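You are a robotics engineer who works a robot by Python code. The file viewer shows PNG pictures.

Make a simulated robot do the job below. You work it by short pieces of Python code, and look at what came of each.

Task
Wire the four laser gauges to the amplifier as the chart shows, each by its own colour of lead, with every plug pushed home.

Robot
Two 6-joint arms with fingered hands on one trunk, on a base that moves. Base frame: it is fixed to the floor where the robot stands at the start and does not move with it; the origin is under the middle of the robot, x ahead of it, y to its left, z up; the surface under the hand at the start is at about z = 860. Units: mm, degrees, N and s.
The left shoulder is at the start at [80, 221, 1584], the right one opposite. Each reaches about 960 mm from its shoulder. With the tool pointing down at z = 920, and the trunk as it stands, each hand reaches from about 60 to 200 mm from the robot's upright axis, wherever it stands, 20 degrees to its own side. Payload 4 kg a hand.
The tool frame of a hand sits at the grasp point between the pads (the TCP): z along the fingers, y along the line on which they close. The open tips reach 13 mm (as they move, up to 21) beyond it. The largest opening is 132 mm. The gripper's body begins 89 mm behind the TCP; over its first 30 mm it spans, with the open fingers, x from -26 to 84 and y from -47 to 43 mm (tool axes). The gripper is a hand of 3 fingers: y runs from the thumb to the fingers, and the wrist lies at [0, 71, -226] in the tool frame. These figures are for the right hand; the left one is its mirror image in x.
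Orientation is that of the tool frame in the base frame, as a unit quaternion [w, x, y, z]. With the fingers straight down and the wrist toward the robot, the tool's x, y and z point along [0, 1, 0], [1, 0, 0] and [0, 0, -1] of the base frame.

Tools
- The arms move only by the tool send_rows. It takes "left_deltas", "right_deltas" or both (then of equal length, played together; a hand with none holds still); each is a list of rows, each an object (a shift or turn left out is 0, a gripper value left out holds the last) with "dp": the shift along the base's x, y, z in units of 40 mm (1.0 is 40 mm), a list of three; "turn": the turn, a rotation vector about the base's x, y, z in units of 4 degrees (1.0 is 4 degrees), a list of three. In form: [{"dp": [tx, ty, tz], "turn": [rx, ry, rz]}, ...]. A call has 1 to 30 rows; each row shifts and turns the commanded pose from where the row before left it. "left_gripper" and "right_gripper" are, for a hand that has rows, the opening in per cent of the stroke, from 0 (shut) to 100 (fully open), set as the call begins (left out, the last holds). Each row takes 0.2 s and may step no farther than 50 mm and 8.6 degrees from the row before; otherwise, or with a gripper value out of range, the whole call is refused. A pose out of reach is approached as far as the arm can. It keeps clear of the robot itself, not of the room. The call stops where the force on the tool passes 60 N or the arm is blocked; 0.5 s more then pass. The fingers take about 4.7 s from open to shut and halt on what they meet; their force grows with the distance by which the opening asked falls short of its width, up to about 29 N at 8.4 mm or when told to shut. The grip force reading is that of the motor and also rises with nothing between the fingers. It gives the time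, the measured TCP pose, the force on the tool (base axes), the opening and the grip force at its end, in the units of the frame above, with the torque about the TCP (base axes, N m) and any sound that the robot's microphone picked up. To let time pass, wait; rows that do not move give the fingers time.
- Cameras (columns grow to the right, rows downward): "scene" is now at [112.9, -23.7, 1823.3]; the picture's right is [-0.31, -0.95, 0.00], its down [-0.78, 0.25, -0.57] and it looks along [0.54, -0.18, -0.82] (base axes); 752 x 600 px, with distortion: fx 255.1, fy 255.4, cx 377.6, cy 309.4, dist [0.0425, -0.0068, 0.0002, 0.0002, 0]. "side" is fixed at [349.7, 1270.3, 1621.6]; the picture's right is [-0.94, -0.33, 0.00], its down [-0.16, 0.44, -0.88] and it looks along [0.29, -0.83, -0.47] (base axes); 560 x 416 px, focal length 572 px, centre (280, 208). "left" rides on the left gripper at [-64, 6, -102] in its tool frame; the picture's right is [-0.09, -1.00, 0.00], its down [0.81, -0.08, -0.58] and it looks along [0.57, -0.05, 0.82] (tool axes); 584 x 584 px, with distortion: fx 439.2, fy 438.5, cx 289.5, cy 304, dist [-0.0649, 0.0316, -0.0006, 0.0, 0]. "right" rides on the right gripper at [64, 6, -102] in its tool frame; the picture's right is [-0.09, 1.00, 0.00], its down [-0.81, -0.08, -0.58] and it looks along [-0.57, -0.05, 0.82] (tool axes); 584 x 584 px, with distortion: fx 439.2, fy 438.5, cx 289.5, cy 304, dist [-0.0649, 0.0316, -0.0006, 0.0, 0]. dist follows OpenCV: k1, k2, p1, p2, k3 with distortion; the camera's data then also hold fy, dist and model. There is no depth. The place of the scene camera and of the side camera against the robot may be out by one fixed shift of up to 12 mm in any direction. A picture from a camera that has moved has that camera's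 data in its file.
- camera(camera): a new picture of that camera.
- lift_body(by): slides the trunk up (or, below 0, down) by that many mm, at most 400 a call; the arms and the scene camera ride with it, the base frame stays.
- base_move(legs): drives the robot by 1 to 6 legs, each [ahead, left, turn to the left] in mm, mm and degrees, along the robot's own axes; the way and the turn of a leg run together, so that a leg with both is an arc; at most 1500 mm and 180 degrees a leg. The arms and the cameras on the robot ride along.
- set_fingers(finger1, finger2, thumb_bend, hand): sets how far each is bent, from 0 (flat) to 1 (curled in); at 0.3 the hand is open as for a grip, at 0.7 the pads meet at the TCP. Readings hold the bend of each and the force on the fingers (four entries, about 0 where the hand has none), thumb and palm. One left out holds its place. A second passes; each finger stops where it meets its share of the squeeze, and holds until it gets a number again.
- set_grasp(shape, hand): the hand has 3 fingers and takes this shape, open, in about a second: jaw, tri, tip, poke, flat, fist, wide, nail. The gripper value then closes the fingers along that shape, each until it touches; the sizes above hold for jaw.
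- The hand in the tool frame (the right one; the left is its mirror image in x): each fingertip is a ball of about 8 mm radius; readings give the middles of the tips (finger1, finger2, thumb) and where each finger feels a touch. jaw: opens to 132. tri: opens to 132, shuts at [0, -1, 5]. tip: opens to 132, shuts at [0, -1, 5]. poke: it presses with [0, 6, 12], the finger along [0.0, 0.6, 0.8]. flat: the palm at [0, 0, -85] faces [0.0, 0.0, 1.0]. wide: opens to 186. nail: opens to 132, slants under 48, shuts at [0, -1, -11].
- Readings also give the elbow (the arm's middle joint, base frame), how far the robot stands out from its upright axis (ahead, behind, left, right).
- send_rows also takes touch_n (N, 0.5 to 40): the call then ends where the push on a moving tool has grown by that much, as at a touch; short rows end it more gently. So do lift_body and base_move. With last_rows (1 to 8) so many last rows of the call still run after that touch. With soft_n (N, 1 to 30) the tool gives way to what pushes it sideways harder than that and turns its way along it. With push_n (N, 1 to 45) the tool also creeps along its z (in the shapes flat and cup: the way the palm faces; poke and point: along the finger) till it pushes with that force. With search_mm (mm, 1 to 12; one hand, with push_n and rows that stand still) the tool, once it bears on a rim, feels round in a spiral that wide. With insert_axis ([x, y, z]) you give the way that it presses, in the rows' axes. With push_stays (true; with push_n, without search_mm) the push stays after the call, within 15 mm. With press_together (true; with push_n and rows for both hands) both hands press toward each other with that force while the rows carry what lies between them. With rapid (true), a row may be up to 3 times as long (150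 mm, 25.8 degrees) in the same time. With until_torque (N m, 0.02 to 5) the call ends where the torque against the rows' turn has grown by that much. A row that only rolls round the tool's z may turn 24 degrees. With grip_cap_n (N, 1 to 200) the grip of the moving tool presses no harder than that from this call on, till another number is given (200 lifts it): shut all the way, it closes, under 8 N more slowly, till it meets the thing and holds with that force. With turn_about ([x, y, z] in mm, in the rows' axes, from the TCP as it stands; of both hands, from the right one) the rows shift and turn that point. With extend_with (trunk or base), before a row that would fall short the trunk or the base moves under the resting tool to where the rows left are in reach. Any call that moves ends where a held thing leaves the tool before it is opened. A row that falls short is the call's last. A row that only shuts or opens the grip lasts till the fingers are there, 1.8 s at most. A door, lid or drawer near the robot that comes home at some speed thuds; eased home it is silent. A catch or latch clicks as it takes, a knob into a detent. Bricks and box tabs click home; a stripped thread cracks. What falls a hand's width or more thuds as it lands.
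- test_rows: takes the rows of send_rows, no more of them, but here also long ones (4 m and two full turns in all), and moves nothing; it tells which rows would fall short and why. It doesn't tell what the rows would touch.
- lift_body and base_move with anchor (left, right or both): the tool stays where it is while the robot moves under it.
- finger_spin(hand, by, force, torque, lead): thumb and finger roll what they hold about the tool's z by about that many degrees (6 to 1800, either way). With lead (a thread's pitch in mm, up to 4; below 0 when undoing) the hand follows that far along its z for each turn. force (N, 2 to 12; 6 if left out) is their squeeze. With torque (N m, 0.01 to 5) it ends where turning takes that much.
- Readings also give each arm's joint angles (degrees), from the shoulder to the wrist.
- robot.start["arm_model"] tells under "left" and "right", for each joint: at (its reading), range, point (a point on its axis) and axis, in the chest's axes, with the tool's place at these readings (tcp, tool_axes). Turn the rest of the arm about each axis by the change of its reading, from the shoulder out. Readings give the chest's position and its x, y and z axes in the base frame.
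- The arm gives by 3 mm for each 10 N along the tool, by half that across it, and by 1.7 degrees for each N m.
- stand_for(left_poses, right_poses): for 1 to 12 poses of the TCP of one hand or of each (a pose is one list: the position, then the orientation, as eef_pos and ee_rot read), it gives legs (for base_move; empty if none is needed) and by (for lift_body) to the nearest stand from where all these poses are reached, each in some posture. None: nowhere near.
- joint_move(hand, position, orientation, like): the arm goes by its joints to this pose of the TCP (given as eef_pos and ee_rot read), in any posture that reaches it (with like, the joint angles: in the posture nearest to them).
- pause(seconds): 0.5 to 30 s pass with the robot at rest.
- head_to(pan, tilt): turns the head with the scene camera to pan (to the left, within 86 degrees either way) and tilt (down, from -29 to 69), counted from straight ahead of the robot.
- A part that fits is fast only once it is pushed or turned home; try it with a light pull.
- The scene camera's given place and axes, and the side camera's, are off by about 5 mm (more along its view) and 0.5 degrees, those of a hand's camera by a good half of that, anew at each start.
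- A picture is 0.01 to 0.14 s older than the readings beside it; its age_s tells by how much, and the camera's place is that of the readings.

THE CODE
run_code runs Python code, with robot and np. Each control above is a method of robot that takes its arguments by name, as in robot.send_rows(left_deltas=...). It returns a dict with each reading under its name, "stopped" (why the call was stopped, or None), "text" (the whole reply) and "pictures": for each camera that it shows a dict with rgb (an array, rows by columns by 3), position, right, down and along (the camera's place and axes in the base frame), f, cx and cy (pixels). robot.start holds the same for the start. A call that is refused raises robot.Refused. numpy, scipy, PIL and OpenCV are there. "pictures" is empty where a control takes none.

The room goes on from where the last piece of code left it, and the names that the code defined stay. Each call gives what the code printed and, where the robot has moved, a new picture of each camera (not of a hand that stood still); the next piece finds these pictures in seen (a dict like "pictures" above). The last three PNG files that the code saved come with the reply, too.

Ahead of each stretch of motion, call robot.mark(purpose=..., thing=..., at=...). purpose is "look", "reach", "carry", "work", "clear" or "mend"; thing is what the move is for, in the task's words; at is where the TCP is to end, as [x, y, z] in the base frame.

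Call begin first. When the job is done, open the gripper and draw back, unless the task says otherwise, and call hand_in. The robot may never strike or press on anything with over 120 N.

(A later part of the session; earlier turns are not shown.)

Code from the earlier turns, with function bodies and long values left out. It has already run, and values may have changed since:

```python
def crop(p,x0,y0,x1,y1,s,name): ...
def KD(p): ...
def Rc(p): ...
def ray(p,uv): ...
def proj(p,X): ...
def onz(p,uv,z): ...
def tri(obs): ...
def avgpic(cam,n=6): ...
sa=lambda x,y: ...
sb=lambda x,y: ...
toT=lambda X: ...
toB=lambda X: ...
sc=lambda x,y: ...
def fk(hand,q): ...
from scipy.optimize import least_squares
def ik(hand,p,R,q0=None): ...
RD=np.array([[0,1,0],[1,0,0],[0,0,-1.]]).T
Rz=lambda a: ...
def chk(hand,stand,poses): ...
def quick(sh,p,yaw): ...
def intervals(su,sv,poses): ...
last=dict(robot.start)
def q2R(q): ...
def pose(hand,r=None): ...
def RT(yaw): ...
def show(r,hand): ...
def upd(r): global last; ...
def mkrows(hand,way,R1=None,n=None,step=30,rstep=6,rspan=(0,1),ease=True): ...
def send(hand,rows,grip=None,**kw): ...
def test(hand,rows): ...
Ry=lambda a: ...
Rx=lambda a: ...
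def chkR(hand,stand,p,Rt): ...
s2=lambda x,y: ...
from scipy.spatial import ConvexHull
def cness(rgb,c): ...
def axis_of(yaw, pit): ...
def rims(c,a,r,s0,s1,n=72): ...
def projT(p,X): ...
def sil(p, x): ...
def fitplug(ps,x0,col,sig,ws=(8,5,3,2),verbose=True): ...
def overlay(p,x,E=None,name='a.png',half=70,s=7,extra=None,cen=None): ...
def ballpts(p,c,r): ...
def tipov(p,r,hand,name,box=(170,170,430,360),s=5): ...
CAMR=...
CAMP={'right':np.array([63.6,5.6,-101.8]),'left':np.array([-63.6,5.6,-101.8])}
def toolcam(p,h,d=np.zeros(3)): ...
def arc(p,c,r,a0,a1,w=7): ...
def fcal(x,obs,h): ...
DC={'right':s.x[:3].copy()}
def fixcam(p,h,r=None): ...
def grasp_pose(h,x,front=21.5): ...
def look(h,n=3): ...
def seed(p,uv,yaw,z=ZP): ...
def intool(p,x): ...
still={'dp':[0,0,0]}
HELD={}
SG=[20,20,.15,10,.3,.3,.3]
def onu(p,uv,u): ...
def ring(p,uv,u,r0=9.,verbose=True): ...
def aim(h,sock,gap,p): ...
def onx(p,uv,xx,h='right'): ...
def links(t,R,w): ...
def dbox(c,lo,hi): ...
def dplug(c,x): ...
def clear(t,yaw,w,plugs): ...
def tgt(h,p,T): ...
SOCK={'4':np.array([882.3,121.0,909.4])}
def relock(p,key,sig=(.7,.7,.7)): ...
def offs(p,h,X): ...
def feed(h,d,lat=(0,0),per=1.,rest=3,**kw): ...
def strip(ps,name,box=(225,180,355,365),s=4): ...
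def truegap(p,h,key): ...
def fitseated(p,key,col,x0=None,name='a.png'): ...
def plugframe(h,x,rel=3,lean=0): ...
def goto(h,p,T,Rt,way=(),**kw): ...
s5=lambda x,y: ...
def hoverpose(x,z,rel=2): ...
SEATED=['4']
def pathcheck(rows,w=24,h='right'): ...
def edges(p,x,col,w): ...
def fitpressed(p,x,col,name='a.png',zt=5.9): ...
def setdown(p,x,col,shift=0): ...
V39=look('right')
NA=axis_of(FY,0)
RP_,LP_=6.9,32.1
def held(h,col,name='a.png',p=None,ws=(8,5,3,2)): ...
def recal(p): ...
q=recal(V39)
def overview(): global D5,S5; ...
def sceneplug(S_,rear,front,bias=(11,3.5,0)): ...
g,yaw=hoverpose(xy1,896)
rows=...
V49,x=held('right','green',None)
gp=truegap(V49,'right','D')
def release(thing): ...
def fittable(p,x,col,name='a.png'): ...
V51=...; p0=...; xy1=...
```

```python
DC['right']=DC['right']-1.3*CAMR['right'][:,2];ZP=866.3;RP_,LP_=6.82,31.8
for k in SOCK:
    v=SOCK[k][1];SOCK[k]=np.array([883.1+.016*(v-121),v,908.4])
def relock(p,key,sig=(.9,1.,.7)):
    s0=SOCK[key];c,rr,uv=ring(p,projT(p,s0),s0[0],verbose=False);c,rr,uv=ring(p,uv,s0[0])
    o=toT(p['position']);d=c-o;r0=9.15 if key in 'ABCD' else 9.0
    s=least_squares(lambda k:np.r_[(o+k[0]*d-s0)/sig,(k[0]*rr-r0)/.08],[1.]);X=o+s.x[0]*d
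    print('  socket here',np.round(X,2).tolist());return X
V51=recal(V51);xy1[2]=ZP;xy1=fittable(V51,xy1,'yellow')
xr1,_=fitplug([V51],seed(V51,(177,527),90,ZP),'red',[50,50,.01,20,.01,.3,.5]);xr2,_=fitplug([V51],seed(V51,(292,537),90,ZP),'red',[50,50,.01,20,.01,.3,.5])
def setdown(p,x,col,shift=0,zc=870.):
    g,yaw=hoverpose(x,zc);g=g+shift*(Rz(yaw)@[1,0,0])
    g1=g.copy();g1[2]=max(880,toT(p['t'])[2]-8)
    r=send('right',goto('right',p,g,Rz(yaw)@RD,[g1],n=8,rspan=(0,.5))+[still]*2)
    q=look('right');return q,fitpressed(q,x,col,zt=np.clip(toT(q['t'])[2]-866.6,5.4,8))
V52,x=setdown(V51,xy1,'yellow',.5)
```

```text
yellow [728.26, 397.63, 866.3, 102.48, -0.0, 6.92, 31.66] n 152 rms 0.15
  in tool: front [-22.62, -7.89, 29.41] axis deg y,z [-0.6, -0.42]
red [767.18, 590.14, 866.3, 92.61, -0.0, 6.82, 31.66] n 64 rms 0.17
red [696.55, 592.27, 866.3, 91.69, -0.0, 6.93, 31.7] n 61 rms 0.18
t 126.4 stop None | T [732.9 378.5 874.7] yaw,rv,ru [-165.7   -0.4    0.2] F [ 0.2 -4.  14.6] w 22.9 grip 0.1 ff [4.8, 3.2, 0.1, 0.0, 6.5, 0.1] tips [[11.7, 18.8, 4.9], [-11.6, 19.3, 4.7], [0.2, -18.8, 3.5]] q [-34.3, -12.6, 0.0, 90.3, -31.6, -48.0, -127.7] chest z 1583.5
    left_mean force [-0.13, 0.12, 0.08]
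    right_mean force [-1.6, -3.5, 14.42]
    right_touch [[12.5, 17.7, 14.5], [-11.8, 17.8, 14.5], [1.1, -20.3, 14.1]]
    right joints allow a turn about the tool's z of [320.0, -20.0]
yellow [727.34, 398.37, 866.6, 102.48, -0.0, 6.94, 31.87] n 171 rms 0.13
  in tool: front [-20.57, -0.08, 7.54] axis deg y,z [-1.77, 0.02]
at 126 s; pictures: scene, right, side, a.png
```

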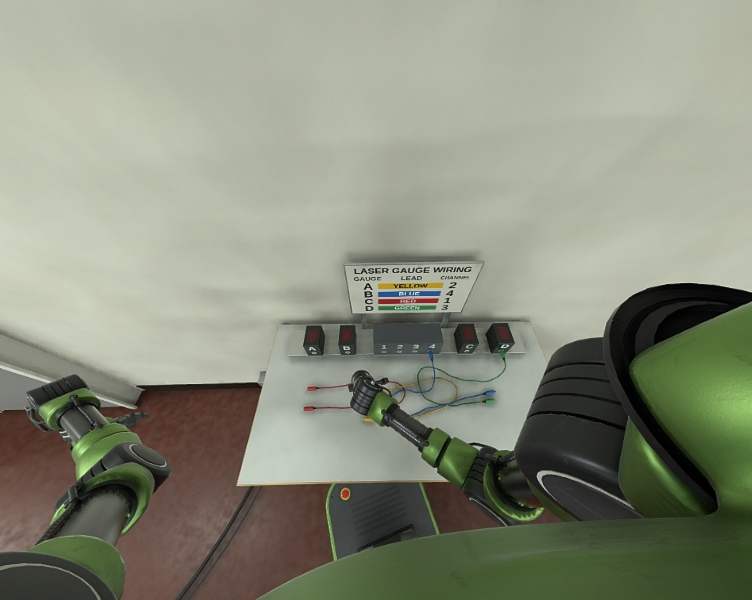

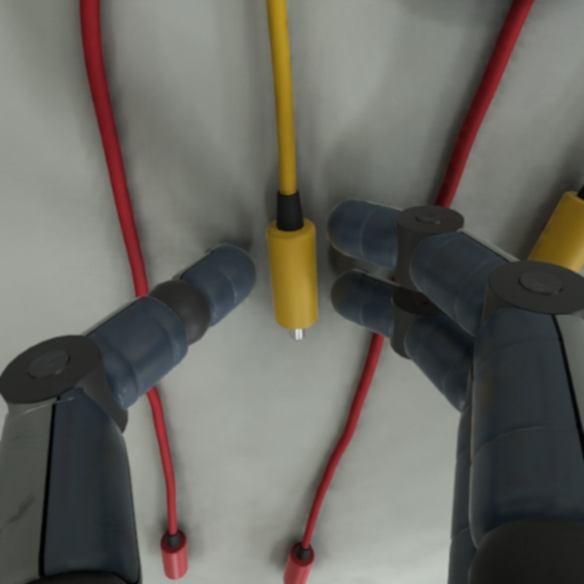

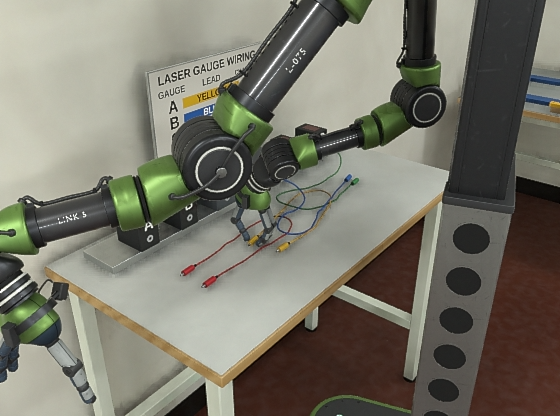

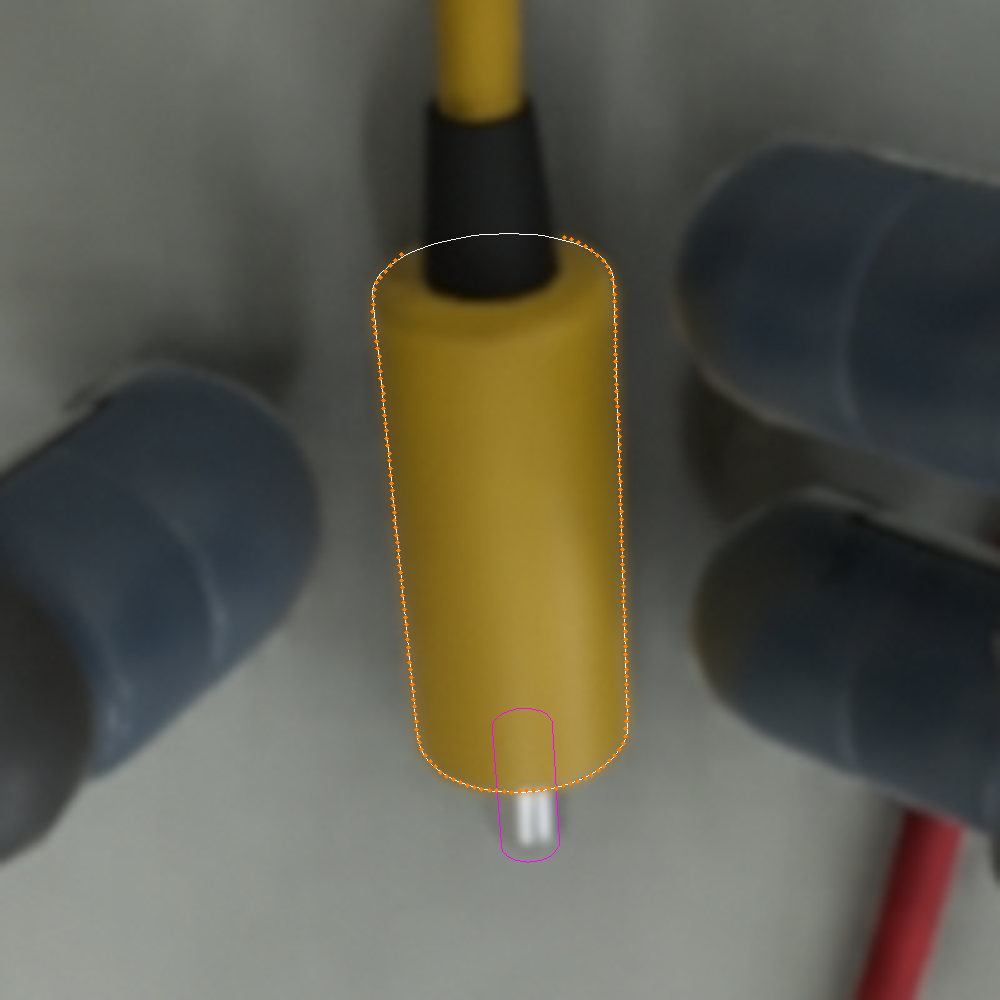

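```python
r=send('right',[still]*4,grip=0,grip_cap_n=14)
V53=look('right');print(toT(V53['raw'][0]),toT(V53['raw'][2]));x=fitpressed(V53,x,'yellow',zt=np.clip(toT(V53['t'])[2]-866.6,5.4,8))
def carryrows(p,key,way,lift,gap=15,back=35,**kw):
    t,R=aim('right',SOCK[key],gap,p);t=t+[0,0,lift];p0=pose('right')[0]
    kw.setdefault('rspan',(.06,.85));kw.setdefault('rstep',8)
    return t,mkrows('right',[p0+[0,0,32+lift]]+[toB(w) for w in way]+[t-toB(back*NA)+[0,0,2],t],R,**kw)
t,rows=carryrows(V53,'2',[(775,275,925)],3);pathcheck(rows,10);test('right',rows)
```

```text
t 128.2 stop None | T [732.9 380.  872.9] yaw,rv,ru [-165.7   -0.1    0.5] F [-0.3  0.9 10.5] w 13.6 grip 14.3 ff [8.7, 8.2, 0.0, 0.0, 16.9, 0.0] tips [[11.6, 13.1, 3.6], [-11.2, 12.6, 3.5], [-0.2, -12.6, 2.1]] q [-34.1, -12.6, 0.0, 90.2, -31.1, -47.8, -128.0] chest z 1582.8
    left_mean force [0.05, 0.06, 0.04]
    right_mean force [0.1, -0.78, 12.13]
    right_touch [[12.0, 8.3, 8.3], [-10.9, 6.5, 7.7], [-0.5, -8.5, 7.2]]
    right joints allow a turn about the tool's z of [320.0, -20.0]
[732.9 380.  872.9] [732.5 378.6 871.1]
yellow [729.75, 398.12, 866.59, 102.71, -0.0, 6.17, 32.03] n 95 rms 0.43
  in tool: front [-18.96, -1.75, 5.51] axis deg y,z [-1.59, 0.33]
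clear boxes [104 104 104 103 103 101  95  89  86  83  81  79  77  74  72  68  63  54  42  33  25  19  14  11  10] 
 plugs [206 207 209 211 215 215 213 210 207 193 178 163 149 136 124 113 103  95  89  85  82  81  81  81  81]
every row is in reach
right fingertips at the last pose, as now bent (base frame): [[875.0, -17.0, 909.0], [898.0, -25.0, 909.0], [879.0, -46.0, 910.0]]
at 128 s; pictures: scene, right, side, a.png
```

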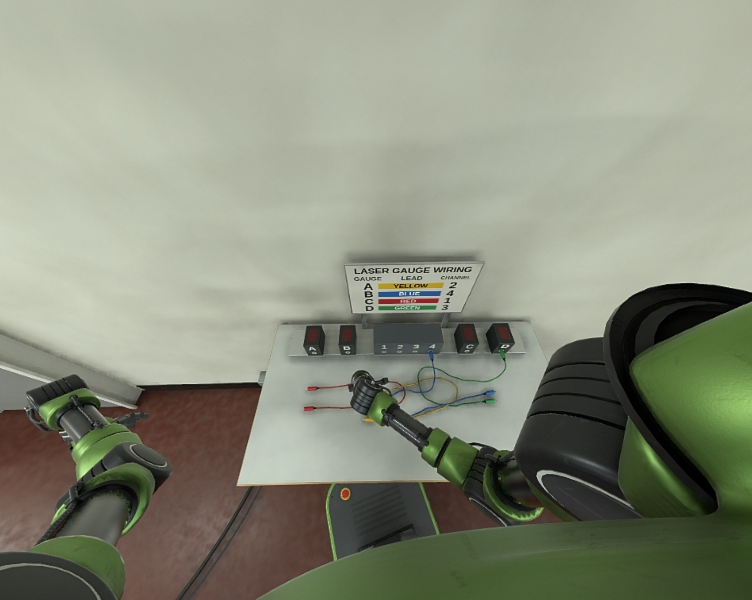

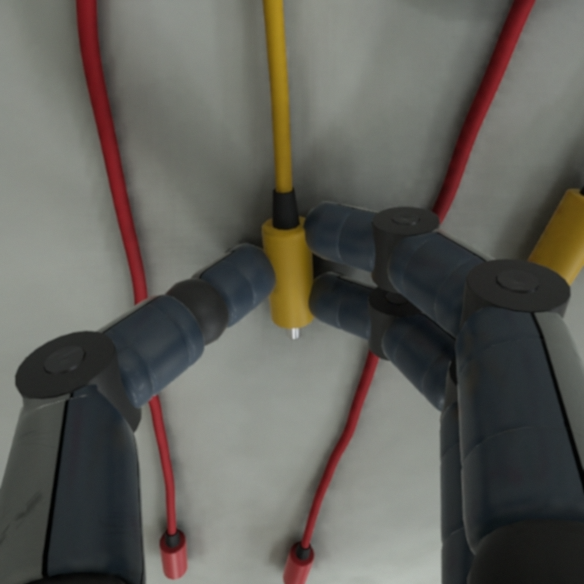

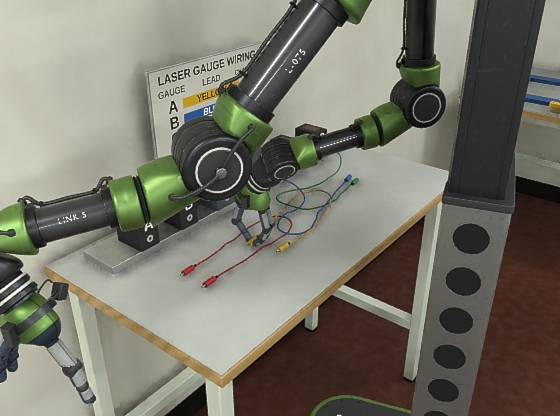

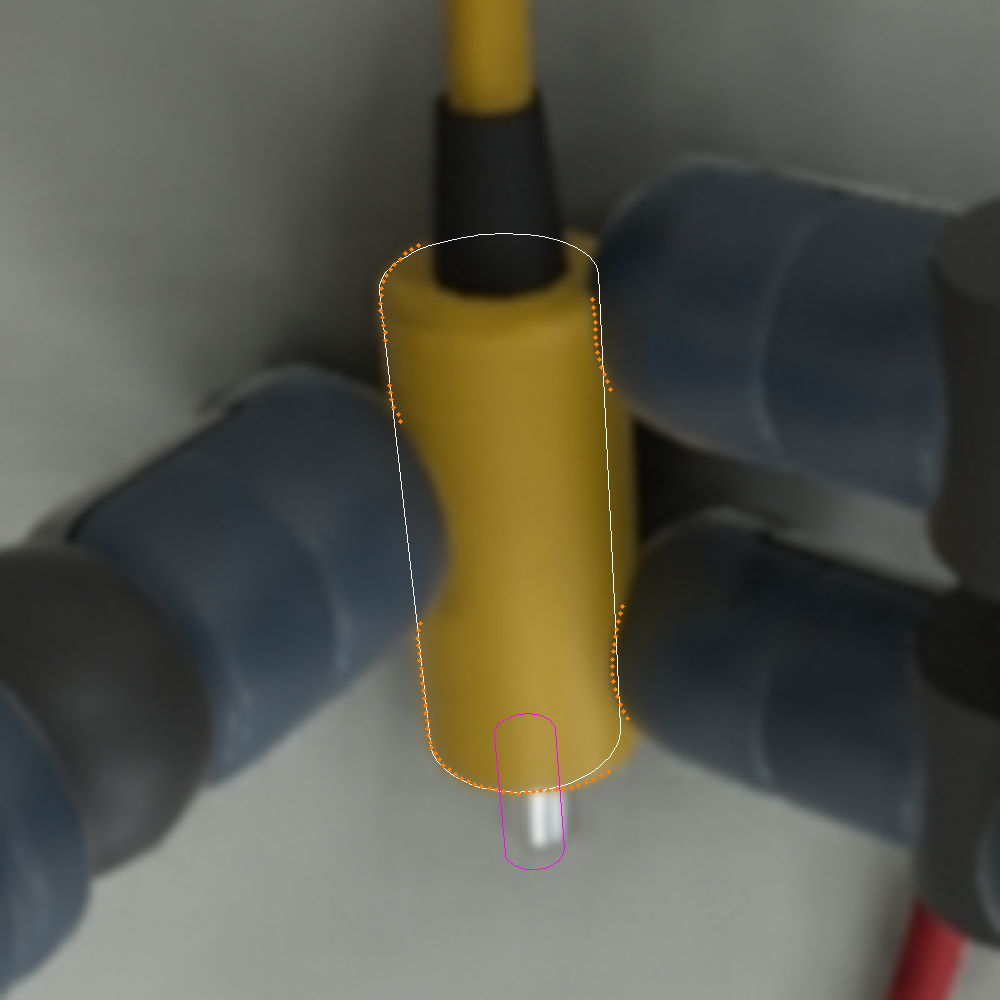

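```python
edges0=edges
def edges(p,x,col,w):
    E=edges0(p,x,col,w)
    if 'tips' not in p or not len(E): return E
    keep=np.ones(len(E),bool)
    for c,rr in zip(p['tips'],(8.5,8.5,9.2)):
        eq=ConvexHull(ballpts(p,p['t']+p['R']@np.array(c),rr)).equations;keep&=(E@eq[:,:2].T+eq[:,2]).max(1)>1
    return E[keep]
def look(h,n=3):
    p=fixcam(avgpic(h,n),h,last);p['tips']=last[h+'_fingertips'];return p
V53['tips']=last['right_fingertips'];x[5:]=6.93,31.85;x[0]-=.7
x=fitpressed(V53,x,'yellow','b.png',zt=5.6)
SG=[20,20,.15,10,.3,.06,.3]
t,rows=carryrows(V53,'2',[(775,275,925)],3)
robot.mark(purpose='carry',thing='yellow plug to amplifier channel 2',at=t.tolist())
r=send('right',rows)
V54,x=held('right','yellow');X=relock(V54,'2');gap,d=offs(V54,'right',X)
```

```text
yellow [729.23, 397.74, 866.39, 102.54, -0.0, 6.82, 31.78] n 72 rms 0.24
  in tool: front [-18.71, -1.15, 5.71] axis deg y,z [-1.76, 0.33]
t 133.6 stop None | T [851.6 241.3 912.8] yaw,rv,ru [90.9 -0.1 -0.3] F [ 0.4  1.  -0.2] w 12.8 grip 14.0 ff [5.7, 5.4, 0.0, 0.0, 11.0, 0.0] tips [[11.6, 13.1, 3.6], [-11.2, 12.6, 3.5], [-0.2, -12.6, 2.1]] q [-8.5, 3.8, 0.0, 80.4, -36.8, -100.8, -67.0] chest z 1583.1
    right_touch [[12.7, 7.2, 5.5], [-10.7, 7.6, 5.9], [0.6, -7.1, 5.1]]
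    right joints allow a turn about the tool's z of [30.0, -100.0]
yellow [869.67, 240.37, 906.83, -0.32, -0.25, 6.74, 31.76] n 95 rms 0.27
  in tool: front [-18.6, -0.88, 5.74] axis deg y,z [-1.2, 0.3]
ring [885.02, 240.83, 909.02] r 8.971 n 57 med 0.047
  socket here [885.38, 240.81, 908.62]
  gap 15.70  pin off v -0.62 z -1.83
at 134 s; pictures: scene, right, side, b.png, a.png
```

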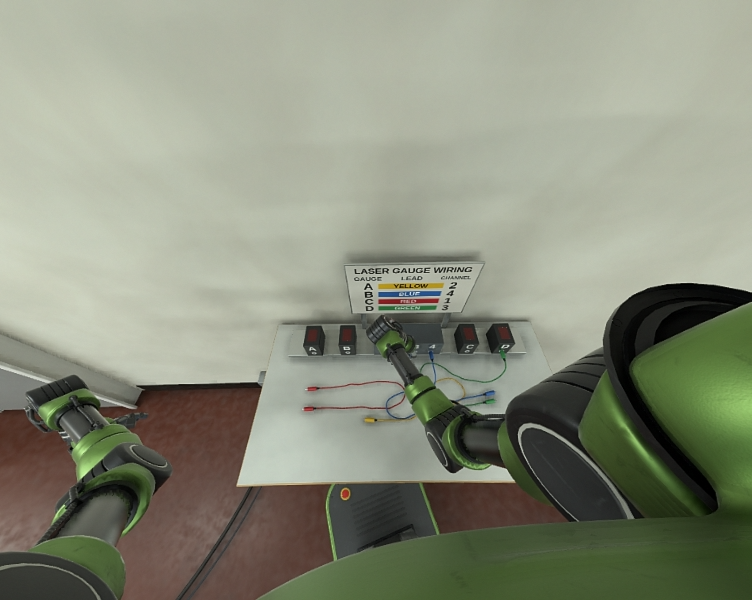

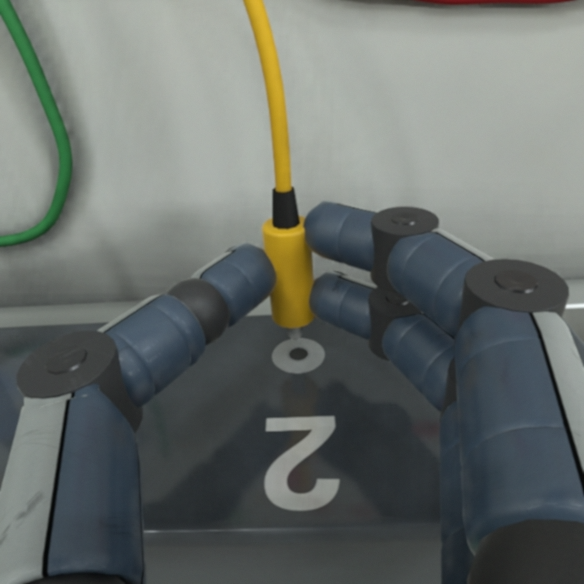

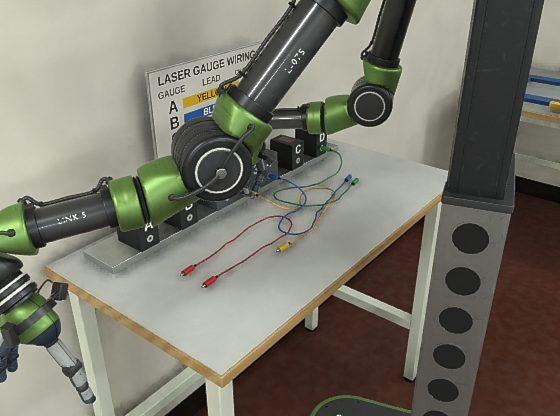

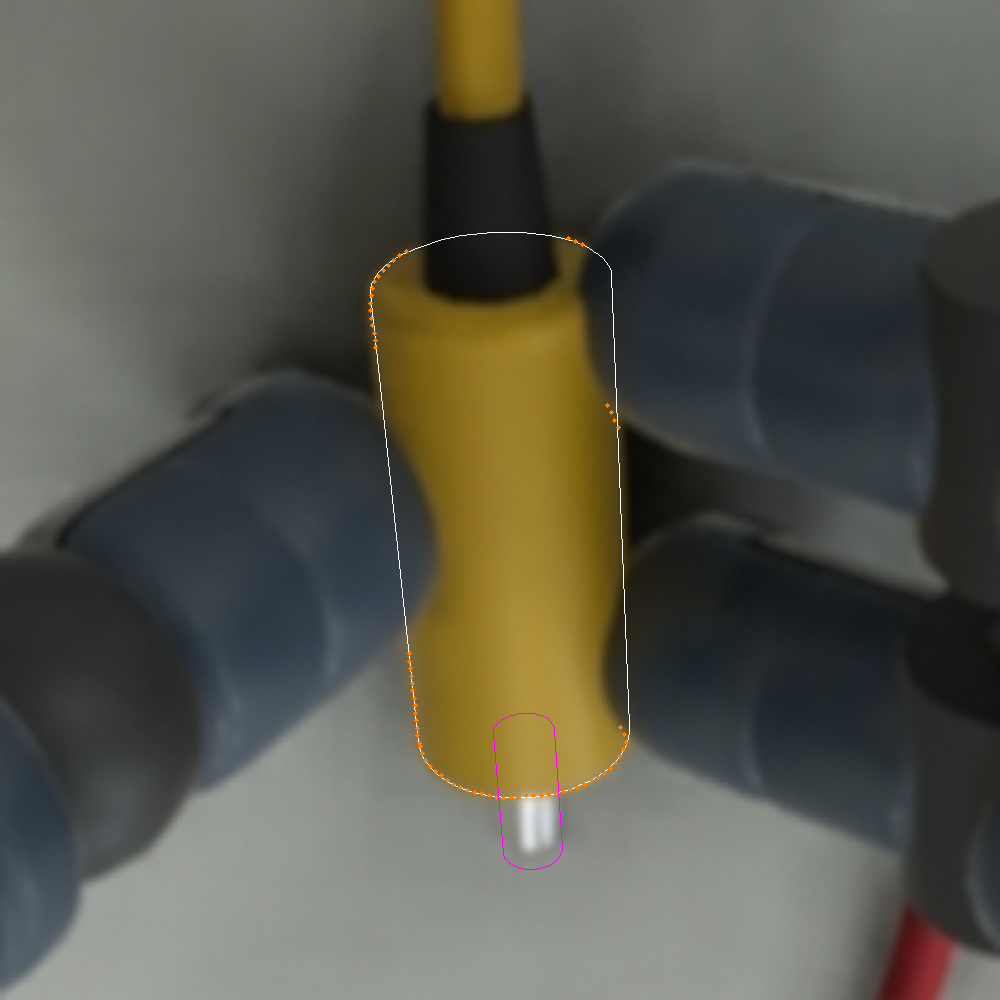

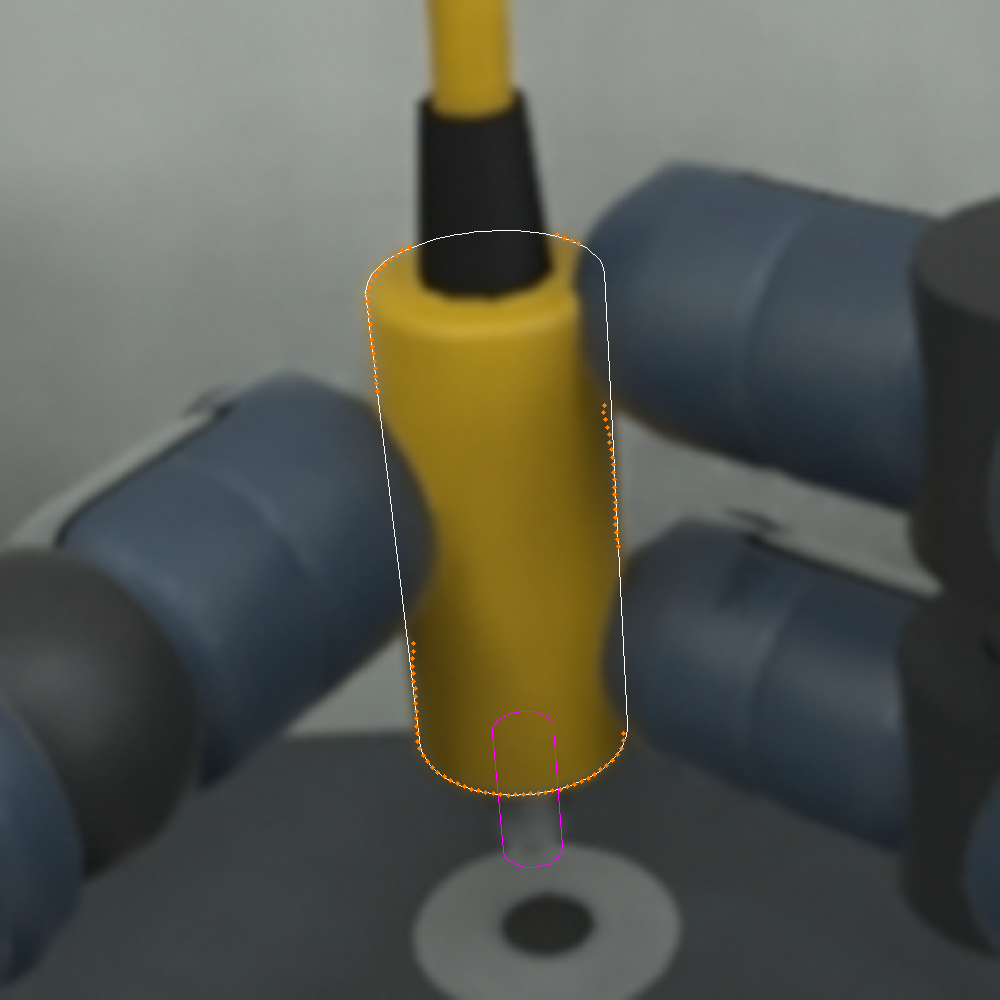

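```python
robot.mark(purpose='work',thing='push the yellow plug home in channel 2',at=(V54['t']+toB(gap*NA)).tolist())
r=feed('right',gap-7.5,(-d[1],-d[2]),per=1.4,touch_n=3,rest=2)
V55,x=held('right','yellow',None);truegap(V55,'right','2');X=relock(V55,'2');gap,d=offs(V55,'right',X);strip([V53,V54,V55],'b.png')
```

```text
t 135.3 stop None | T [858.7 240.6 915.2] yaw,rv,ru [90.9 -0.2 -0.4] F [1.  0.9 0. ] w 12.8 grip 14.3 ff [5.6, 5.3, 0.0, 0.1, 10.9, 0.0] tips [[11.6, 13.1, 3.6], [-11.2, 12.6, 3.5], [-0.2, -12.6, 2.1]] q [-8.0, 4.8, 0.0, 79.6, -37.0, -100.7, -67.4] chest z 1583.1
    left_mean force [0.01, 0.17, -0.07]
    right_mean force [0.07, -0.31, -0.49]
    right_touch [[11.6, 6.7, 6.0], [-11.1, 7.7, 6.2], [-0.5, -6.9, 4.0]]
    right joints allow a turn about the tool's z of [30.0, -100.0]
  mean F (bench) [0.16, -0.27, -0.49]
yellow [876.17, 240.26, 908.42, -0.57, -0.18, 6.77, 31.7] n 93 rms 0.24
  in tool: front [-18.52, -0.96, 5.76] axis deg y,z [-1.41, 0.29]
  gap along axis 8.64 (ring r 9.01)
ring [885.02, 240.8, 908.12] r 9.015 n 45 med 0.049
  socket here [884.86, 240.81, 908.32]
  gap 8.67  pin off v -0.65 z 0.07
at 135 s; pictures: scene, right, side, b.png
```

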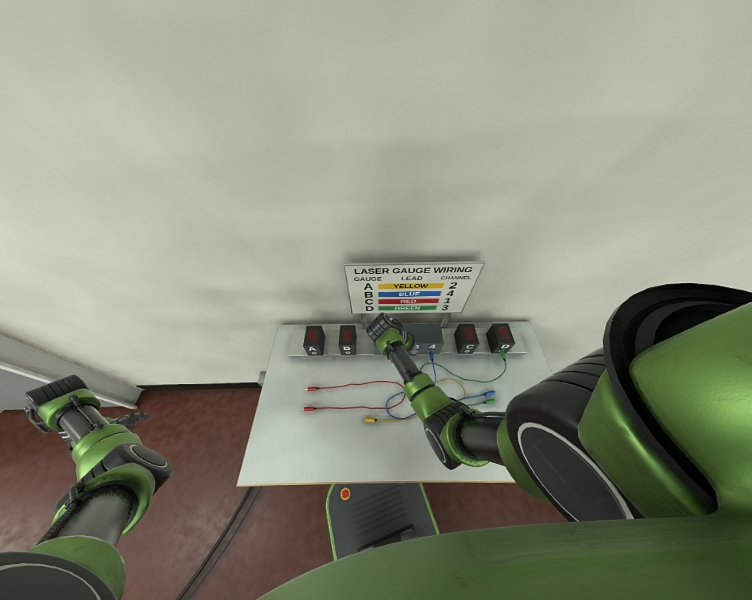

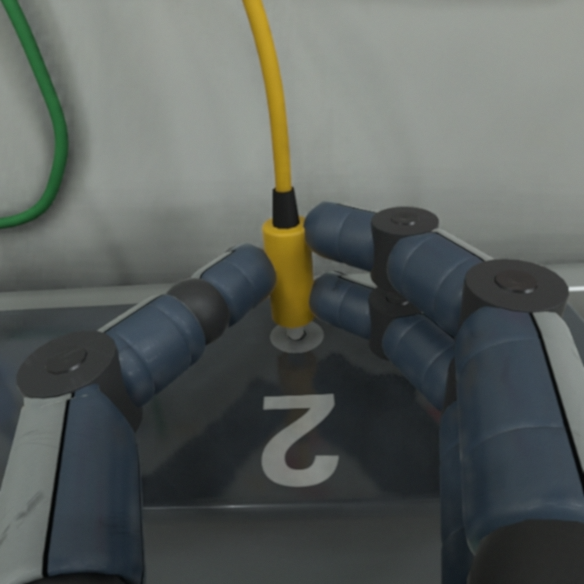

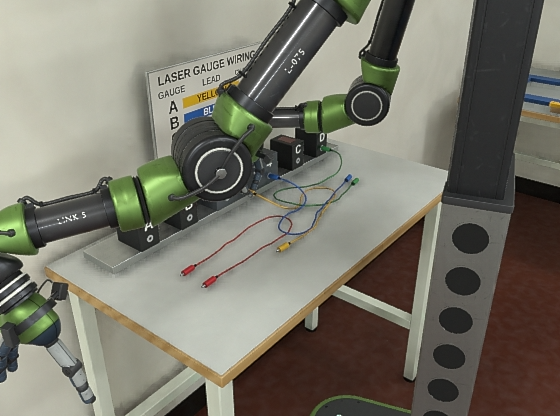

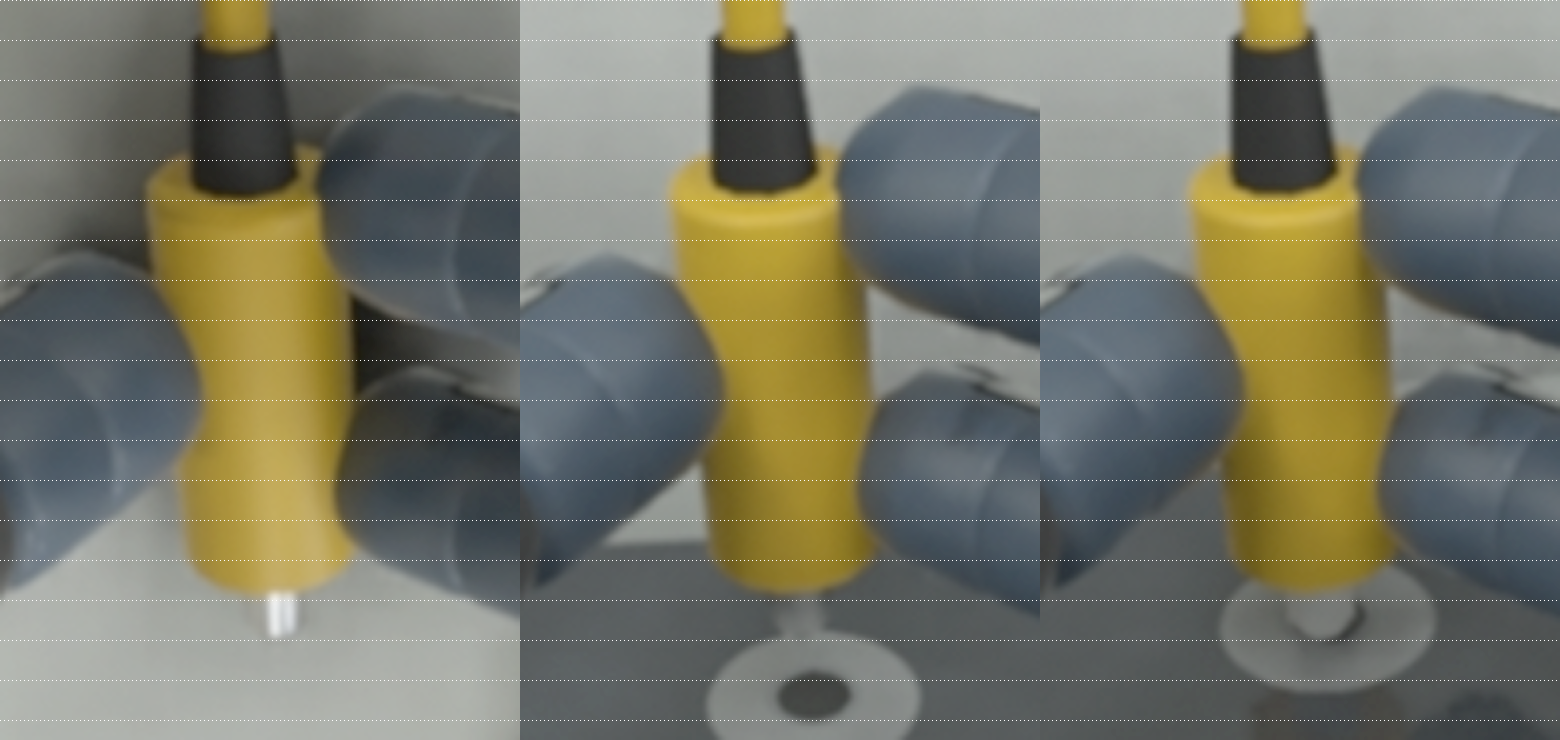

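```python
r=feed('right',6,(.9,-.4),per=1,touch_n=4,rest=2)
V56,x=held('right','yellow',None);truegap(V56,'right','2');strip([V54,V55,V56],'b.png')
```

```text
t 136.2 stop stopped in row 4 (right hand): the held thing left the tool; the commanded pose is now the measured one | T [860.5 243.3 914.4] yaw,rv,ru [91.  -0.2 -0.3] F [0.  0.2 0. ] w 3.5 grip 0.1 ff [0.0, 0.0, 0.0, 0.1, 0.0, 0.0] tips [[12.3, 6.1, 3.9], [-11.8, 5.6, 3.7], [0.5, -5.8, 1.8]] q [-7.9, 5.2, 0.0, 79.0, -37.0, -100.5, -67.4] chest z 1583.1
    right joints allow a turn about the tool's z of [30.0, -100.0]
    stopped in row 4 (right hand) the held thing left the tool; the commanded pose is now the measured one
yellow [878.61, 242.49, 908.27, -0.5, -0.22, 6.82, 31.8] n 0 rms nan
  in tool: front [-18.52, -0.96, 5.76] axis deg y,z [-1.41, 0.29]
  gap along axis 5.66 (ring r 9.11)
at 136 s; pictures: scene, right, side, b.png
```

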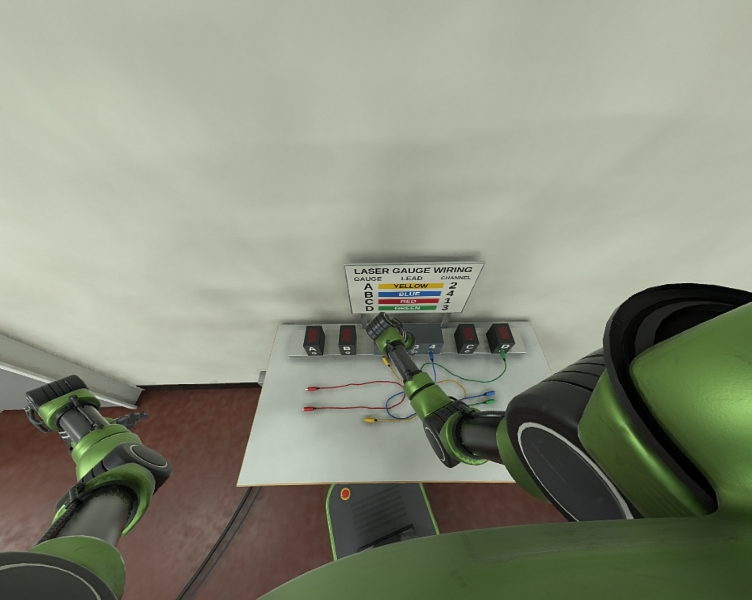

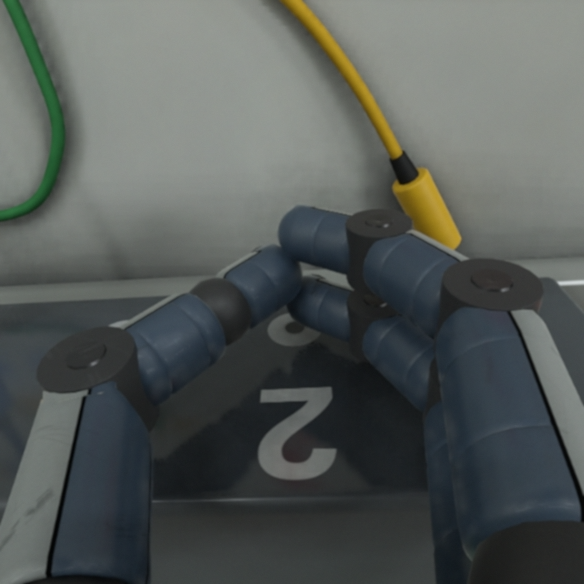

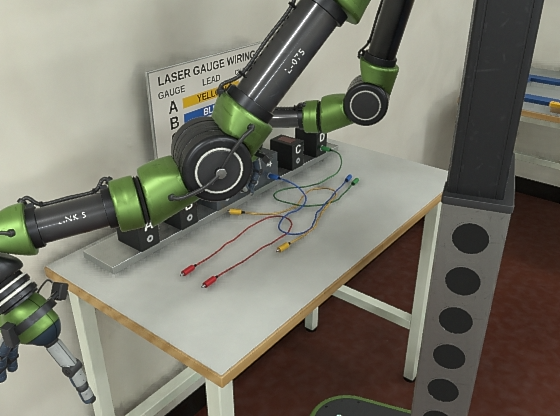

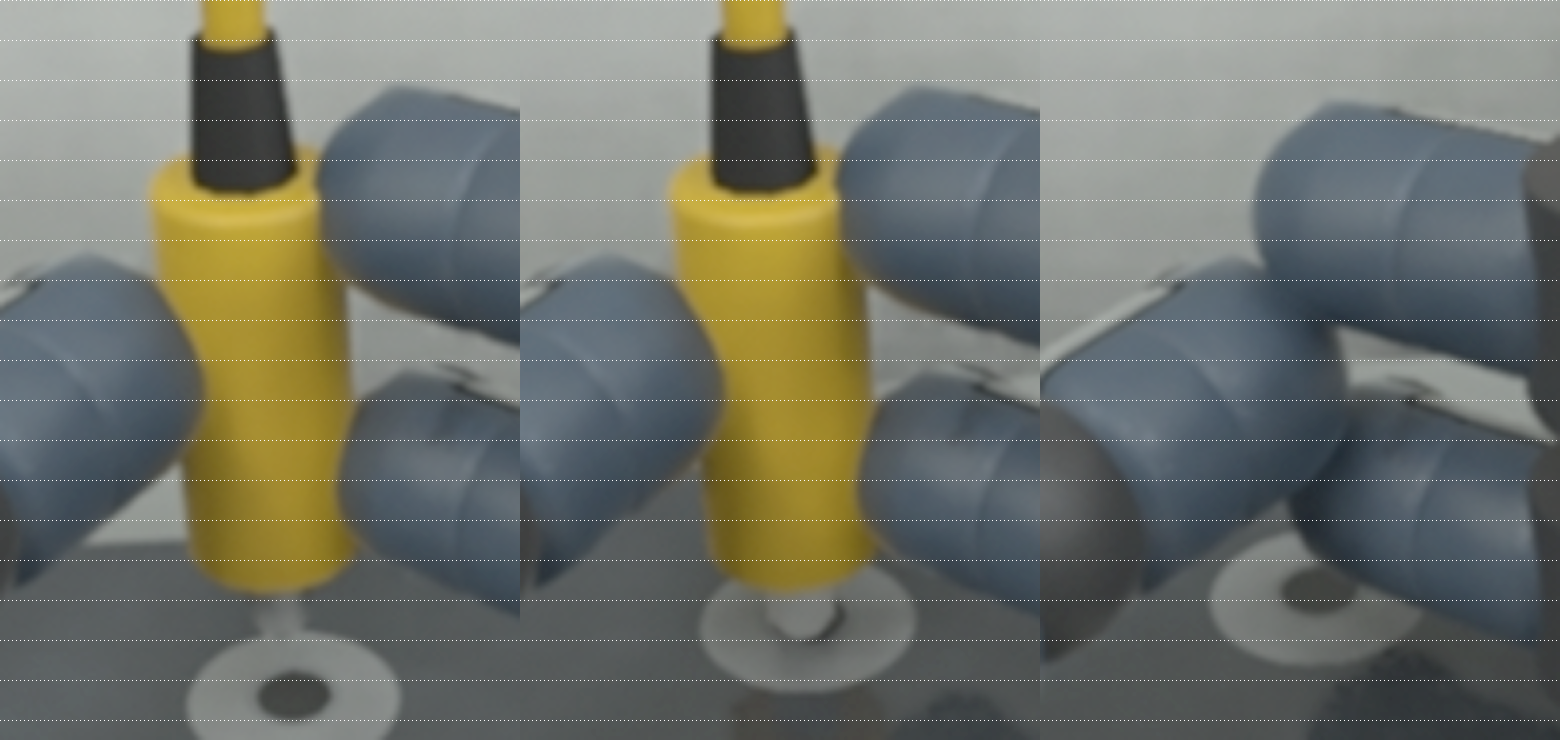

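```python
xy1,E=fitplug([V56],seed(V56,(428,213),28,ZP),'yellow',[50,50,.01,20,.01,.1,.1],ws=(12,8,5,3,2));overlay(V56,xy1,E[0],'a.png',100,5)
g,yaw=hoverpose(xy1,873);print(g,yaw)
def clear2(t,Rt,w):
    L=list(links(t,Rt,w))+[[(t+Rt@np.array(c,float),0) for c in [(-26,-47,-89),(-26,43,-89),(-26,0,-89)]]]
    return np.array([min(dbox(c,lo,hi)-r for c,r in f for lo,hi in [((891,-300,800),(990,700,880)),((886,81,880),(970,341,970))]) for f in L])
print(clear2(g,Rz(yaw)@RD,22))
D5=avgpic('side',6);crop(D5,200,160,340,260,8,'b.png')
```

```text
yellow [879.29, 302.67, 866.3, 29.6, -0.0, 6.91, 31.69] n 106 rms 0.25
[861.3 292.4 873. ] 121.60373600671517
[ 38.4  18.2 -10.1   0. ]
at 136 s; pictures: a.png, b.png
```

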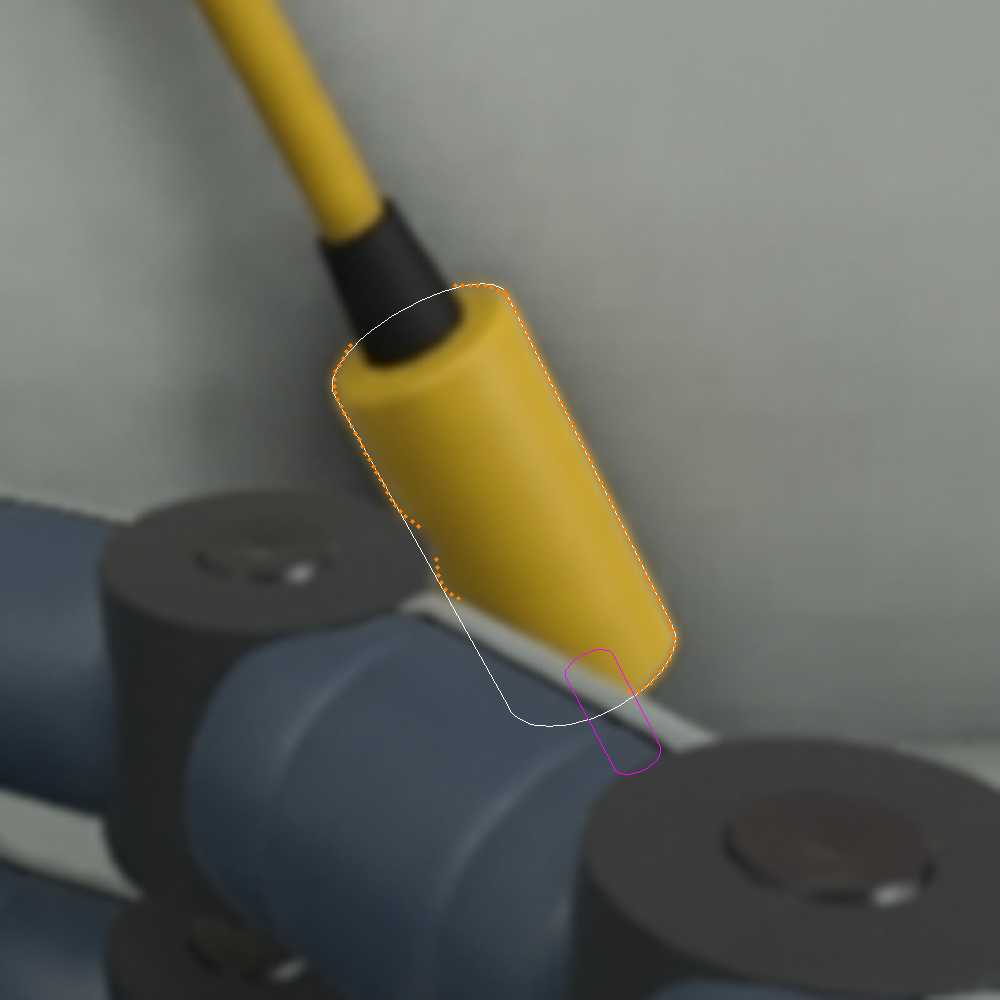

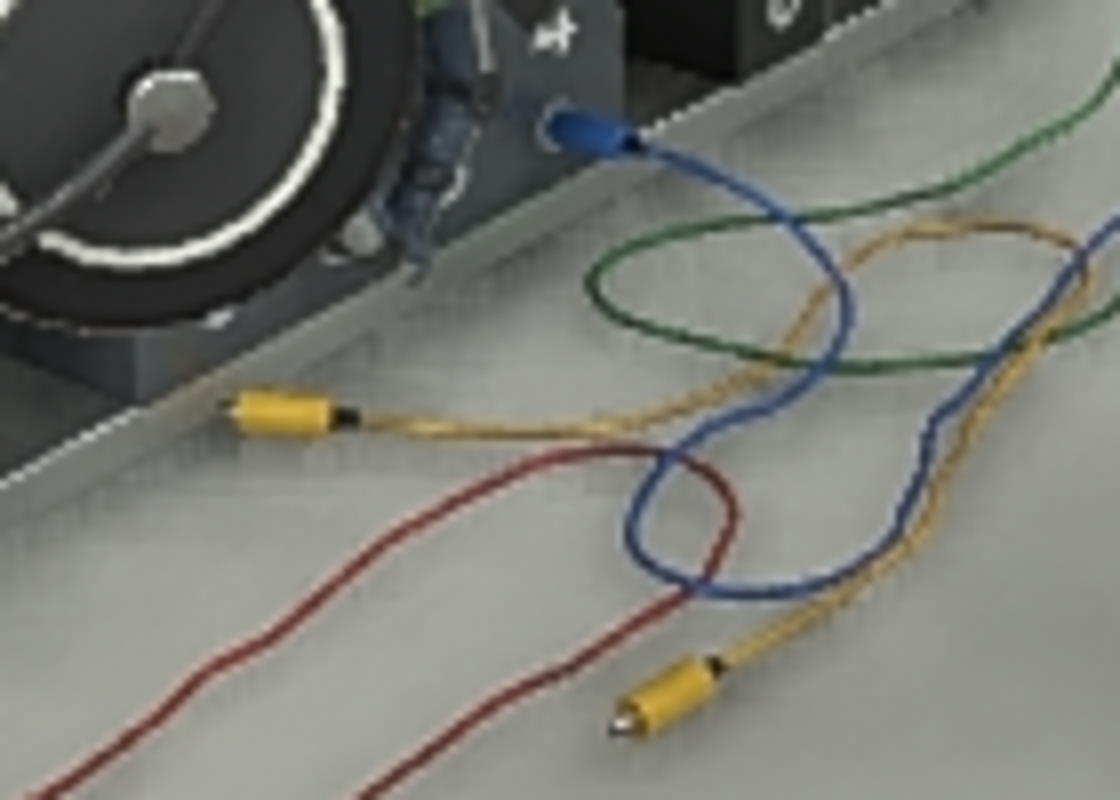

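```python
T=np.array([860.5,292.5,873.]);print(clear2(T,Rz(104)@RD,26),clear(T,104,26,[xy1])[1])
robot.mark(purpose='mend',thing='dropped yellow plug',at=toB(T).tolist())
r=send('right',goto('right',V56,T+[-3,-1,20],Rz(104)@RD,[(852,270,908)],n=7),grip=26)
V57=look('right');xy1=fittable(V57,xy1,'yellow')
T=xy1[:3]-21*axis_of(xy1[3],0)+[0,.5,0];T[2]=872.5;print(T,clear2(T,Rz(104)@RD,26),clear(T,104,26,[xy1])[1])
```

```text
[32.9  9.6  3.2  0. ] [array([9. , 2.5, 4.2])]
t 138.1 stop None | T [858.2 289.3 893.9] yaw,rv,ru [103.9  -0.   -0.1] F [-0.1 -0.7  0.5] w 26.1 grip 0.0 ff [0.1, 0.0, 0.1, 0.0, 0.1, 0.0] tips [[12.2, 21.4, 5.0], [-12.7, 21.5, 5.1], [-0.5, -21.5, 4.5]] q [-14.6, 7.0, 0.0, 73.4, -37.9, -93.7, -70.2] chest z 1583.1
    right joints allow a turn about the tool's z of [60.0, -90.0]
yellow [879.79, 301.97, 866.3, 29.67, -0.0, 6.9, 31.69] n 156 rms 0.15
  in tool: front [-24.04, 6.28, 27.28] axis deg y,z [15.77, -0.13]
[861.5 292.1 872.5] [31.9  8.6  2.1  0. ] [array([8.9, 2.5, 4.1])]
at 138 s; pictures: scene, right, side, a.png
```

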